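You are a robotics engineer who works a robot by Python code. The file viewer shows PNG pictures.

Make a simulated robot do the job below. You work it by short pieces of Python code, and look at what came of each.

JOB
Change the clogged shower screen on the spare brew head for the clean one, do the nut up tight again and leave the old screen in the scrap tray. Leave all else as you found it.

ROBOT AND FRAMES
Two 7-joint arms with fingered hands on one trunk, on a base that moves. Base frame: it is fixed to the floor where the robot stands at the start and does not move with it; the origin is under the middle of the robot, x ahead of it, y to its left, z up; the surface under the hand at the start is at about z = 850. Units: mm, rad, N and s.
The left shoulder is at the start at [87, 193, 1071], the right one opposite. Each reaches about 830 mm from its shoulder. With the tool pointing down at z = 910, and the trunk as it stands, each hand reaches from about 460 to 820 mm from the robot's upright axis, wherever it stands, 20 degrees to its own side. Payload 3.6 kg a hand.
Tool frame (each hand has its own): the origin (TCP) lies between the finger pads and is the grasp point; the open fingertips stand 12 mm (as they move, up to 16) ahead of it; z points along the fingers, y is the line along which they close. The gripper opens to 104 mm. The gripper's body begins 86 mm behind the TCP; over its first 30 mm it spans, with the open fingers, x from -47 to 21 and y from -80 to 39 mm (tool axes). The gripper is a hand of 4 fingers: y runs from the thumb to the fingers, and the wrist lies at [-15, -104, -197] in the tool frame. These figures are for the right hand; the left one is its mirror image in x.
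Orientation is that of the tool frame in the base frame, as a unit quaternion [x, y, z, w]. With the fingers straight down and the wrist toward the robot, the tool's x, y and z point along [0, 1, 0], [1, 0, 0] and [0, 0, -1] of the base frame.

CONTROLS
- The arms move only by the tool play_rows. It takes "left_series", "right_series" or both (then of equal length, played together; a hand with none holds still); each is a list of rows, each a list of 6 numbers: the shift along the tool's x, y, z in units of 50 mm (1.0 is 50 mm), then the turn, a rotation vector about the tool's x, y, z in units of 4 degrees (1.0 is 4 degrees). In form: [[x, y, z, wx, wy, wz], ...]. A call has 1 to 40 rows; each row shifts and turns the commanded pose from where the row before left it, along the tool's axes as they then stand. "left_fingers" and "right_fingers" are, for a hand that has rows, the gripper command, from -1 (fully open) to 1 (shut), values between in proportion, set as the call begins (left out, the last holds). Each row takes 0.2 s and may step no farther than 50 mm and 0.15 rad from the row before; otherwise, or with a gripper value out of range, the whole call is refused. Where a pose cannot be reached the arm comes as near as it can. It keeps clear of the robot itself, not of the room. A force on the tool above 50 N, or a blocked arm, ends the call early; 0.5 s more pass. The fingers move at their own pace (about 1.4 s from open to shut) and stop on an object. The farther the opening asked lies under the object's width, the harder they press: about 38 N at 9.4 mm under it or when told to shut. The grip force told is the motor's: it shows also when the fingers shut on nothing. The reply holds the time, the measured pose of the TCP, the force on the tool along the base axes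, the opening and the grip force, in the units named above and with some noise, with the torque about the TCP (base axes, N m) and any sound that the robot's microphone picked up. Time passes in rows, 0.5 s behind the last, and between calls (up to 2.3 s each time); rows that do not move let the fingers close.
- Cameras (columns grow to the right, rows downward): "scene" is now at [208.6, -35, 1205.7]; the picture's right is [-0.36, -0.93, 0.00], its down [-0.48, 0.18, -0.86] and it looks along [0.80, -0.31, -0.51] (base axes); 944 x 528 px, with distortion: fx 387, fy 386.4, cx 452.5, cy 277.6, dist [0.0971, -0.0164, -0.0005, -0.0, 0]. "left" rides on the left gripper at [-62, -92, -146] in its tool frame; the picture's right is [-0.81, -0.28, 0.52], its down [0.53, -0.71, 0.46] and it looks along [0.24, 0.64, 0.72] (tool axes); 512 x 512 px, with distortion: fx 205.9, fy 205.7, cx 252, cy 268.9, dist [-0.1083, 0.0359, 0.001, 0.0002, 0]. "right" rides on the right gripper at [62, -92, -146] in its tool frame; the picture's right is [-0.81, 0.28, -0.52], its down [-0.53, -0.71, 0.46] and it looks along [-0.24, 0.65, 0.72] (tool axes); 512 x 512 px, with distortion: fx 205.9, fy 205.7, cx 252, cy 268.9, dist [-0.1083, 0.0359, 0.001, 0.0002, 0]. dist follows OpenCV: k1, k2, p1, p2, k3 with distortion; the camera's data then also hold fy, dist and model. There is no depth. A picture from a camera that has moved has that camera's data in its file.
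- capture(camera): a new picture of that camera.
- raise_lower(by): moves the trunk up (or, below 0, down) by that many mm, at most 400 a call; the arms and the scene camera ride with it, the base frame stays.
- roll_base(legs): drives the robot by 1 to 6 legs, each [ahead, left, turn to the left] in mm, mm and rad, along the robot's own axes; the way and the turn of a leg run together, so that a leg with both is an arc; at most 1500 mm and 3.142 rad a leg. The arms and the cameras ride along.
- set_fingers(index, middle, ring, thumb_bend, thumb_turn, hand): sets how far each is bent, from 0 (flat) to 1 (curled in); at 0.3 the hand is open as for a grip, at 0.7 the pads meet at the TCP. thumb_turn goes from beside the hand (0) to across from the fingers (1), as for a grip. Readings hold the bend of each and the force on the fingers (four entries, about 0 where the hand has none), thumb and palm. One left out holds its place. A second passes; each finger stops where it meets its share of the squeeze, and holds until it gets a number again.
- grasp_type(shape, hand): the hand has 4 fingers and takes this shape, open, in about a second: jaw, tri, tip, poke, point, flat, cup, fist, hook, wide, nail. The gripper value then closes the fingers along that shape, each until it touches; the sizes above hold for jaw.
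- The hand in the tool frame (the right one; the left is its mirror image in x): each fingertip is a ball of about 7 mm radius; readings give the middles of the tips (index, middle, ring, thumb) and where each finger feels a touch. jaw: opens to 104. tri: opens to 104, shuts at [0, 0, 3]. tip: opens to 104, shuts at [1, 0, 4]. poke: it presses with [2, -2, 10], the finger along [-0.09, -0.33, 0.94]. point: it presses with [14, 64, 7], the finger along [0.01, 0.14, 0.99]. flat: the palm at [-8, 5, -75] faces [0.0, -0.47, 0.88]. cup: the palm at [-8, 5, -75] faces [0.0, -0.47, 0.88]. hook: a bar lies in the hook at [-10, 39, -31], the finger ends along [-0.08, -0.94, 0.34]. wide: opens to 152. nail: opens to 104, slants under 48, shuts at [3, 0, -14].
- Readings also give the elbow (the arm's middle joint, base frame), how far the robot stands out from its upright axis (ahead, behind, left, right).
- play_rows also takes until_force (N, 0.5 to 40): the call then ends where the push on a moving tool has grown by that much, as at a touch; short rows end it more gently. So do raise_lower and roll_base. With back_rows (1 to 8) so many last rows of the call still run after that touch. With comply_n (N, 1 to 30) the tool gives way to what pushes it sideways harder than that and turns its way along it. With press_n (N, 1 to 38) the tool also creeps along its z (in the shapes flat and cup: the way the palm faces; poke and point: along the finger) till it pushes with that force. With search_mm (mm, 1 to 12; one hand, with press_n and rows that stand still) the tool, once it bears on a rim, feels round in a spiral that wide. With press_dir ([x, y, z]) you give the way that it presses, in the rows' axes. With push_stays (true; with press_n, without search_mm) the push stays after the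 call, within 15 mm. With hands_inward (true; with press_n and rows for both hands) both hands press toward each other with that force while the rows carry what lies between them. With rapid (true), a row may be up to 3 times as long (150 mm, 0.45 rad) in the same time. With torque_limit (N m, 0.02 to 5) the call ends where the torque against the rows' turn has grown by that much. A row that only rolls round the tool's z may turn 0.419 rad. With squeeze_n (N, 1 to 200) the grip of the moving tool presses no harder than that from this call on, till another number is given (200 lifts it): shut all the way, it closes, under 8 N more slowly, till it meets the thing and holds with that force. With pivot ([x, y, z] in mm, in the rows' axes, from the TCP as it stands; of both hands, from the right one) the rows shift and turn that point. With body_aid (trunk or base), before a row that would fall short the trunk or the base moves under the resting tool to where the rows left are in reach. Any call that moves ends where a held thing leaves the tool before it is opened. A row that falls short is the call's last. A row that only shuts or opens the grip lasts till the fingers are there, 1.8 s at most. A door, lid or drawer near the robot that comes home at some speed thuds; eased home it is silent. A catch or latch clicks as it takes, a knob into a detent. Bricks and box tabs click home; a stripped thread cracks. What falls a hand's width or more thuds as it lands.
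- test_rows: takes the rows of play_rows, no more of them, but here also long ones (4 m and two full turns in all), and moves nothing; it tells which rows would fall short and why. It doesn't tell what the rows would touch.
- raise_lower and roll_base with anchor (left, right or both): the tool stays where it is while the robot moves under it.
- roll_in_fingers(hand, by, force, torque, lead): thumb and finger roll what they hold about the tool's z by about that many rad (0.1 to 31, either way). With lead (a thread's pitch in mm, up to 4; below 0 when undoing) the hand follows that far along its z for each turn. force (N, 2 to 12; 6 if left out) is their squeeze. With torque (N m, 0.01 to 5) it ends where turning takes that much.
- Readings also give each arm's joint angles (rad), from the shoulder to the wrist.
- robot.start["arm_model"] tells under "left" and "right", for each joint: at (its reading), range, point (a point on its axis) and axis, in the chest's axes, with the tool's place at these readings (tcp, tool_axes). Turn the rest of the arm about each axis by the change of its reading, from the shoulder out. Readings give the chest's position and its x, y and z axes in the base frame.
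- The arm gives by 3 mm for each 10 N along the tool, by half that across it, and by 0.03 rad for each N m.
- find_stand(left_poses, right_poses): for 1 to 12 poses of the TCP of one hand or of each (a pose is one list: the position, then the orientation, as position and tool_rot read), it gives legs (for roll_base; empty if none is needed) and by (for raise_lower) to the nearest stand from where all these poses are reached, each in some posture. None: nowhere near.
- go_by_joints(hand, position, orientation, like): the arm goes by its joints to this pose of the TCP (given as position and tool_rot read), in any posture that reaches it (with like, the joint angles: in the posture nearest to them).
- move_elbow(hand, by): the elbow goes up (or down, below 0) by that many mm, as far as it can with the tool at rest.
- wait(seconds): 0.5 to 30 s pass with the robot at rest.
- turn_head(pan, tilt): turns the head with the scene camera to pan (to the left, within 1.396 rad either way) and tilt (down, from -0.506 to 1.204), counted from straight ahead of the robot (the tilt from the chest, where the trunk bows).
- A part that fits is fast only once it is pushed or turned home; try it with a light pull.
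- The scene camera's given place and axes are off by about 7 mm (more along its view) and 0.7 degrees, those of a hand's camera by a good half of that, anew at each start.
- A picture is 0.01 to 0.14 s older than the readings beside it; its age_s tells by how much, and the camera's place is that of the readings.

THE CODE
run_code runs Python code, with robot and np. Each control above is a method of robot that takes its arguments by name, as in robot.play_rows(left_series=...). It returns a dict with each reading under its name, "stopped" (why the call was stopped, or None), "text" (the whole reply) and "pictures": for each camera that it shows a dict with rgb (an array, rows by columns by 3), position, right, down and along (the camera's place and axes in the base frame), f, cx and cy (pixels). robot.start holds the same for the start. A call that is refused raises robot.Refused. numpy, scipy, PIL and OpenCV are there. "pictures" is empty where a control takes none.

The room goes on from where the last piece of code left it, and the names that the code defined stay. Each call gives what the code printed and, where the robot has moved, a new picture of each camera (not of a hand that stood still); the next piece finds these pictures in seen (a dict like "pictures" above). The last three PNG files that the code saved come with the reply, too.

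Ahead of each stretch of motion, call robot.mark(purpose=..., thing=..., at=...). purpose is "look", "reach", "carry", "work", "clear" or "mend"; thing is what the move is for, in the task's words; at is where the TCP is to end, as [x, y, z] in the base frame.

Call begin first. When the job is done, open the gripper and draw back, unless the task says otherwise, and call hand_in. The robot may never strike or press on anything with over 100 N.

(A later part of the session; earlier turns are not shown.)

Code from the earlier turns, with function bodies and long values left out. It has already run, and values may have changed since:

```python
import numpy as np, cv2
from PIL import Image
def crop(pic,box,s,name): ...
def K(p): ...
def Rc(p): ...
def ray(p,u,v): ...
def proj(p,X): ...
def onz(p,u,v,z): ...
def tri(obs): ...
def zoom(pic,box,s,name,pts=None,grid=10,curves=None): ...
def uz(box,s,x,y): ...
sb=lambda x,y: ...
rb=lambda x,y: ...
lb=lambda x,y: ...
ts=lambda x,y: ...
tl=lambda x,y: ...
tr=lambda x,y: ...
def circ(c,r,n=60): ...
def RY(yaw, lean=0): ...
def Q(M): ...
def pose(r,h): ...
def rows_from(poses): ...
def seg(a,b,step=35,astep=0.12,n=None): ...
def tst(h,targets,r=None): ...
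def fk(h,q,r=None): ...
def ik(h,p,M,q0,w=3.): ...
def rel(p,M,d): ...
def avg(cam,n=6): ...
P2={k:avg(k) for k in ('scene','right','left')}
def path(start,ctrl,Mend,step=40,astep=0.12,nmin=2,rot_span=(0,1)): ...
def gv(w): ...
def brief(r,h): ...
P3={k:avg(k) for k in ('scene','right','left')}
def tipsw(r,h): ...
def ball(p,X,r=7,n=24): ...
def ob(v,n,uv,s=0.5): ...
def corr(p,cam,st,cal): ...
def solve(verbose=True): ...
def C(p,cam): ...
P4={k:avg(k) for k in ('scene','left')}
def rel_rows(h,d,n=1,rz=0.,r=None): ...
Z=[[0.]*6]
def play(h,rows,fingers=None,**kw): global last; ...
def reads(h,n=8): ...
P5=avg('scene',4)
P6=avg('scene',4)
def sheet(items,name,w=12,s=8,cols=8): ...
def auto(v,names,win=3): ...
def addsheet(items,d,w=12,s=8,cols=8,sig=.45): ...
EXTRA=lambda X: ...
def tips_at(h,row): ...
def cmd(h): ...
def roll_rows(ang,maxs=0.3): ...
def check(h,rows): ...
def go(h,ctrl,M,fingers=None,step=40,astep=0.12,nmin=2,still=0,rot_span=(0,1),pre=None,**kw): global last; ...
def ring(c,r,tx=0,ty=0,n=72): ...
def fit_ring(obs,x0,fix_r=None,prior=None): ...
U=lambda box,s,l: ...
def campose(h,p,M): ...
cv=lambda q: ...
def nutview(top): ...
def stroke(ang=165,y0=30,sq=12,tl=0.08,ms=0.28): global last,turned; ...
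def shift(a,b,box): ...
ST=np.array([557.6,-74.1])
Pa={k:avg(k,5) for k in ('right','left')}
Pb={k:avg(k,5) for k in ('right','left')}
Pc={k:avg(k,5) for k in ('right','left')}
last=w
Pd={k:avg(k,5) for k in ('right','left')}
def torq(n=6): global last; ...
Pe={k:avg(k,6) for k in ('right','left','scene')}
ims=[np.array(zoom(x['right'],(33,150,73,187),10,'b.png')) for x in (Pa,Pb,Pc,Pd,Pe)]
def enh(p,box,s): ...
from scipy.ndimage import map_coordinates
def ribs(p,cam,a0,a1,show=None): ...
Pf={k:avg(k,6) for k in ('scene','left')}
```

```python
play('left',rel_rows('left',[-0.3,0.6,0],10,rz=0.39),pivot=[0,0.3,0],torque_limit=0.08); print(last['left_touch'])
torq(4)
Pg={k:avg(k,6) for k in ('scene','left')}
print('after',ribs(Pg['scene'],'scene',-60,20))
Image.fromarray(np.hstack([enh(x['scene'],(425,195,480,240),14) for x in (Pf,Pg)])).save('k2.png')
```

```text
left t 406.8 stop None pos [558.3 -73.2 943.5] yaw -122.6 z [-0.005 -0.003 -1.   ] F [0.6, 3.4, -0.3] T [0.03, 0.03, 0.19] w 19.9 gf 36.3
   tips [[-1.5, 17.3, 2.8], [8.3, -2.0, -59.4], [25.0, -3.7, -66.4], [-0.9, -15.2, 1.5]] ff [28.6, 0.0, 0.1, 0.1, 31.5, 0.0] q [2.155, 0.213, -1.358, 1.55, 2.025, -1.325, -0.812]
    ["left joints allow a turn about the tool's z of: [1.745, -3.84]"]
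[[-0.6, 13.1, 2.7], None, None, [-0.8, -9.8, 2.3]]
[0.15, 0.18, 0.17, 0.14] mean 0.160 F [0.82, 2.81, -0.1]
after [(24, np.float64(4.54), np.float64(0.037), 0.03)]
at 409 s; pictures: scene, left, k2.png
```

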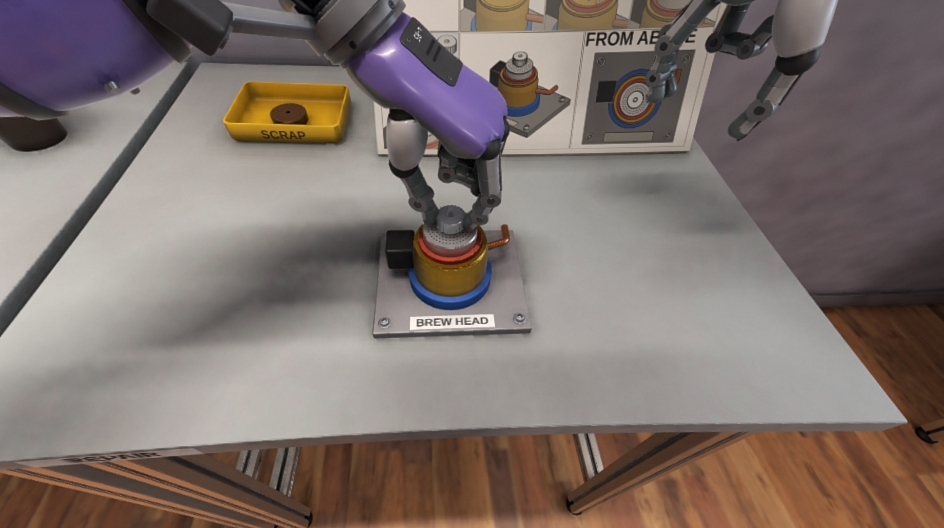

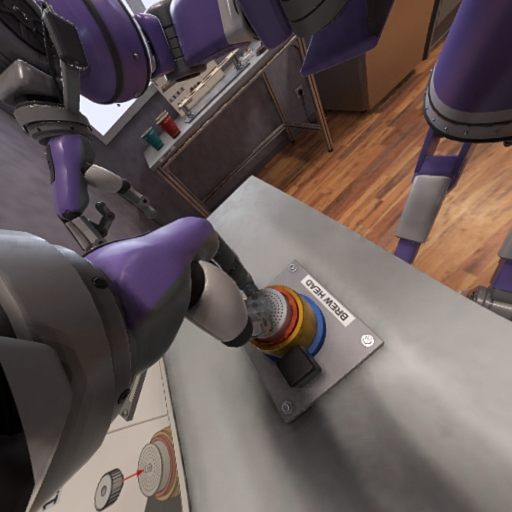

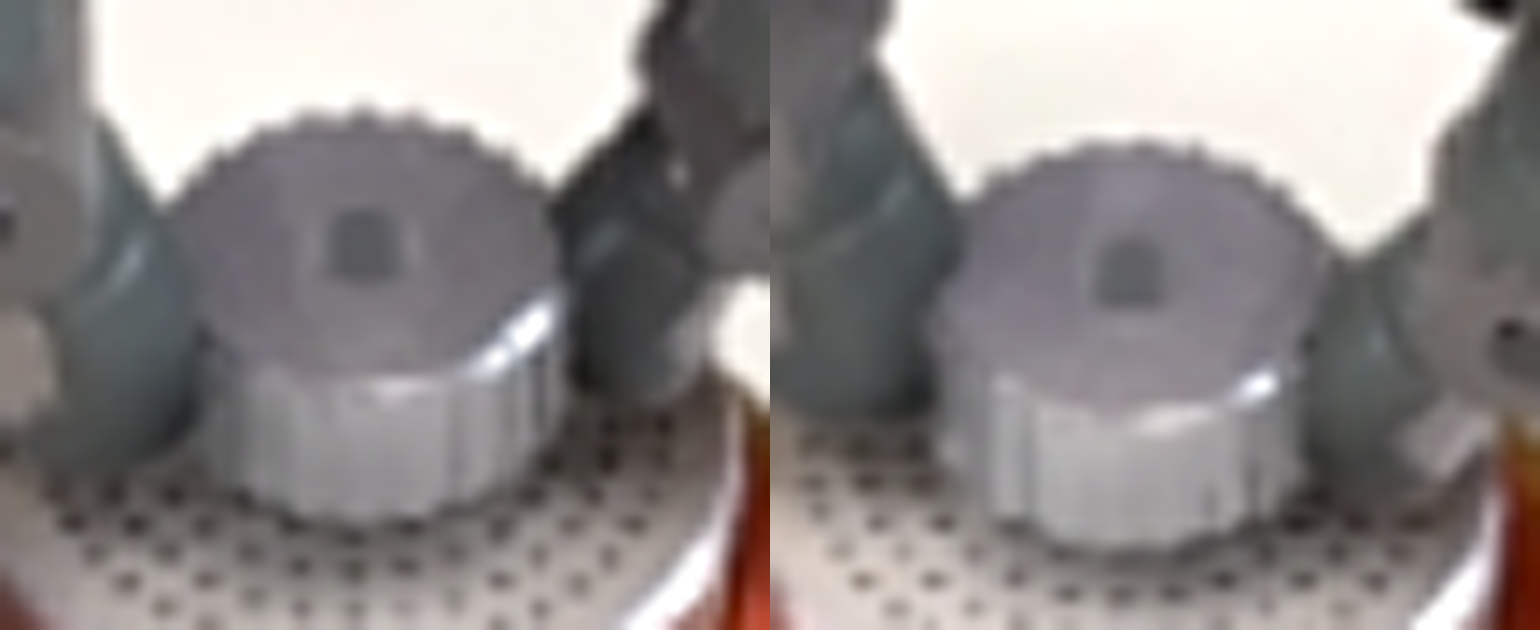

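```python
robot.mark(purpose='clear',thing='nut (tight)',at=[560,150,1030])
pc,Mc=cmd('left')
ps=[(pc,Mc)]*3+seg((pc,Mc),(pc+[0,0,8],Mc),n=1)
ps+=path(ps[-1],[pc+[0,0,80],[558,30,1030],[560,150,1030]],RY(-60),step=36,rot_span=(0.15,1))[1:]
rows=rows_from(ps)
if check('left',rows): play('left',rows,fingers=-1)
PF={k:avg(k,6) for k in ('scene','right','left')}
print(ribs(PF['scene'],'scene',-60,20))
a=zoom(P2['scene'],(400,185,515,300),7,'/tmp/x.png');b=zoom(PF['scene'],(400,185,515,300),7,'/tmp/x.png')
Image.fromarray(np.hstack([np.array(a),np.array(b)])).save('f1.png')
q=C(PF['right'],'right'); zoom(q,(0,135,130,265),8,'f2.png',curves=[proj(q,circ([*ST,946.7],12.3)),proj(q,circ([*ST,930],23.7)),proj(q,circ([*ST,919.6],28.7))])
zoom(PF['left'],(250,120,420,290),6,'f3.png')
```

```text
left t 417.4 stop None pos [ 559.3  149.3 1029.8] yaw -59.6 z [ 0.004 -0.005 -1.   ] F [-0.3, 0.4, 0.0] T [0.01, 0.0, 0.01] w 92.6 gf 0.2
   tips [[-0.1, 58.1, 1.6], [9.0, -3.7, -48.0], [25.4, -6.9, -55.7], [0.4, -59.9, 0.9]] ff [0.0, 0.0, 0.1, 0.0, 0.0, 0.1] q [2.438, 1.042, -1.321, 2.166, 1.868, -1.241, 0.164]
    ["left joints allow a turn about the tool's z of: [2.967, -2.793]"]
[(24, np.float64(5.07), np.float64(0.048), 0.023)]
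at 422 s; pictures: scene, left, f1.png, f2.png, f3.png
```

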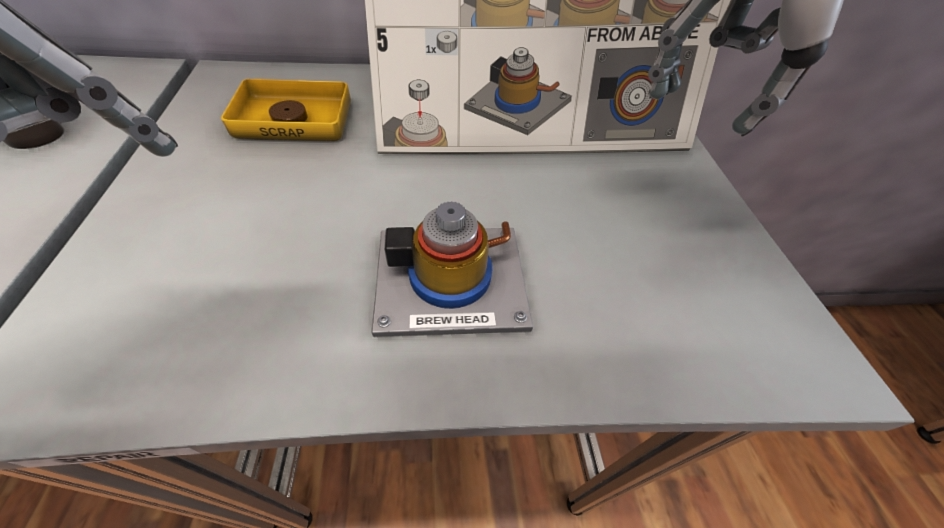

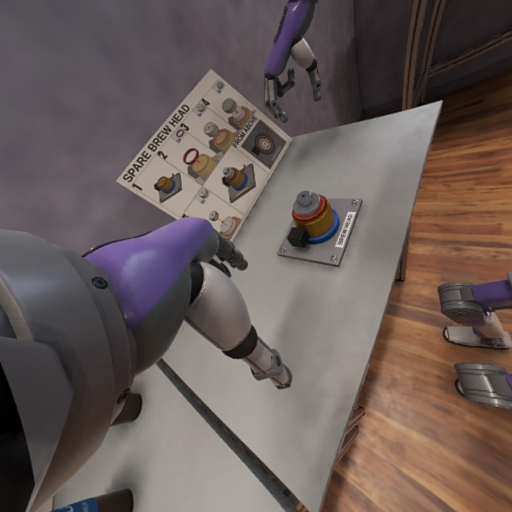

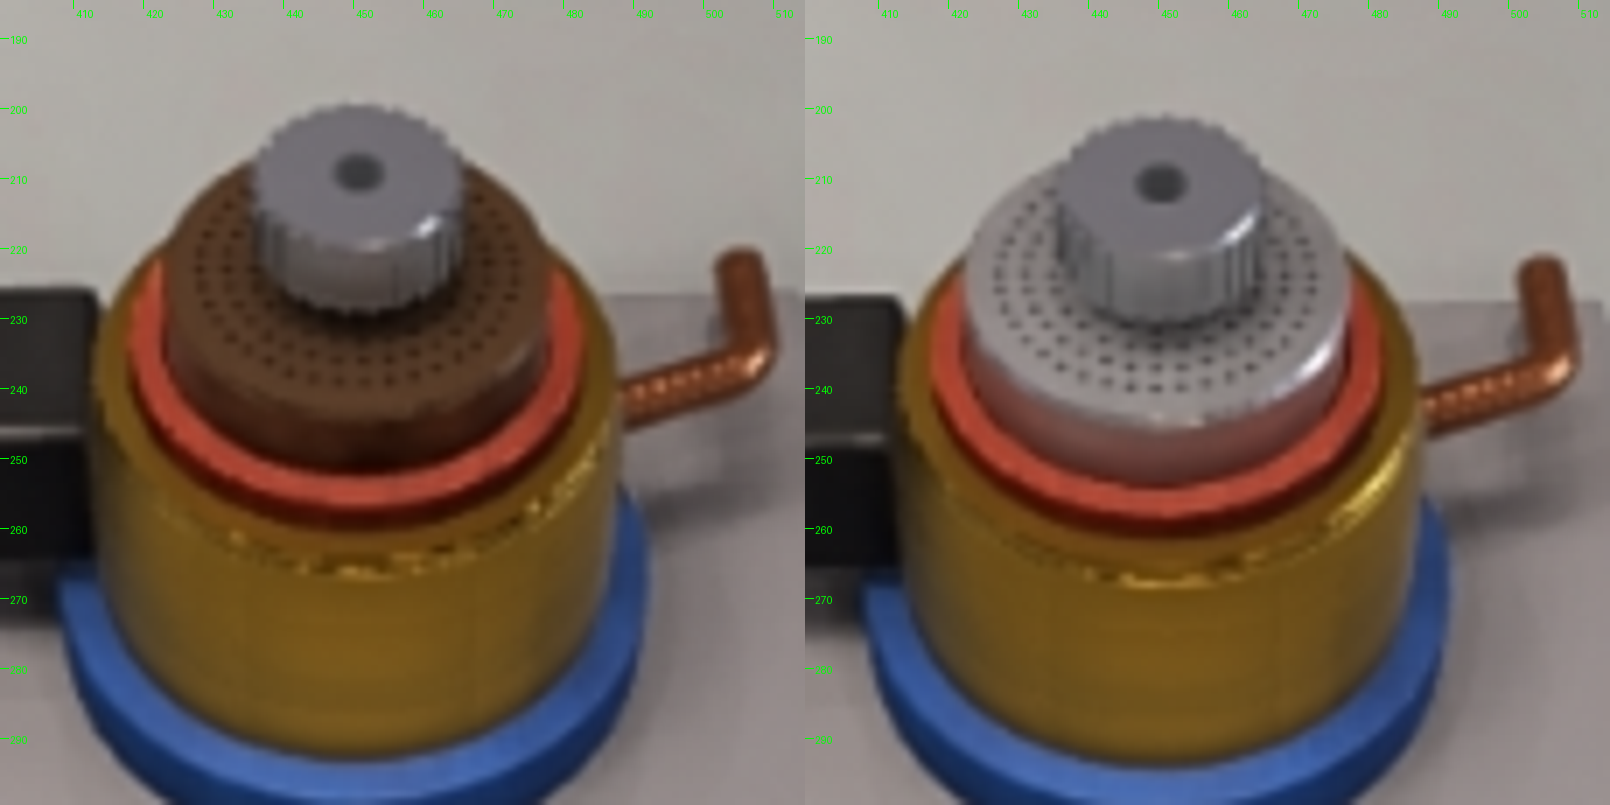

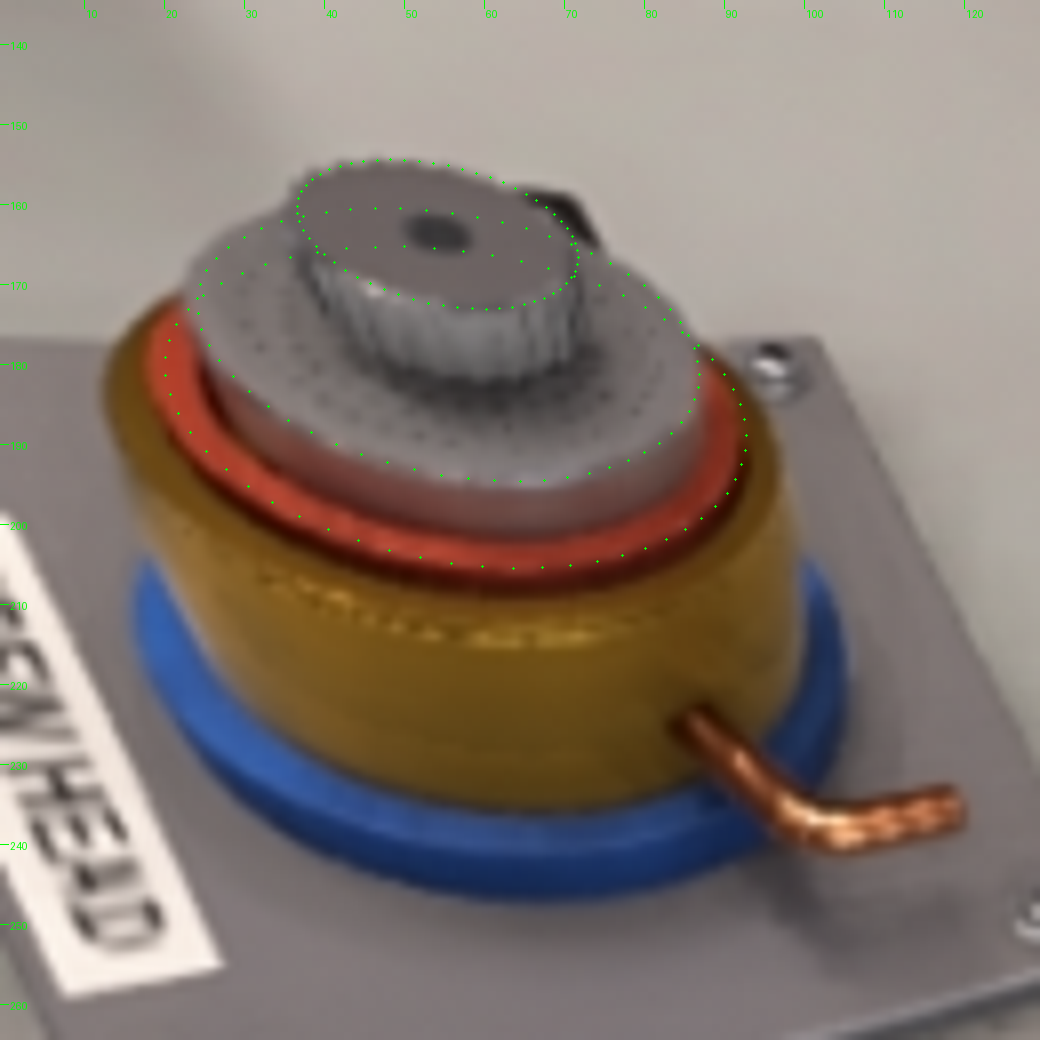

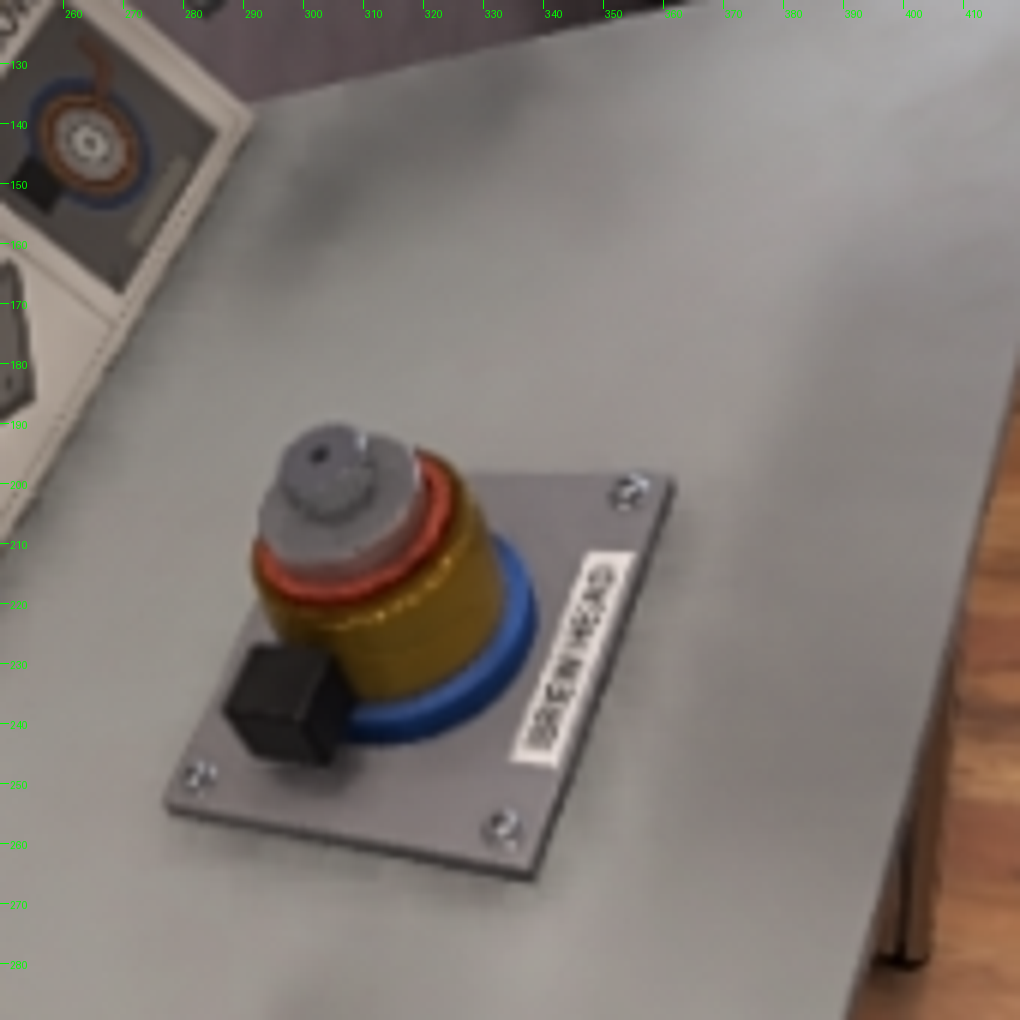

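Request:
hand_in()

```text
Handed in.
```

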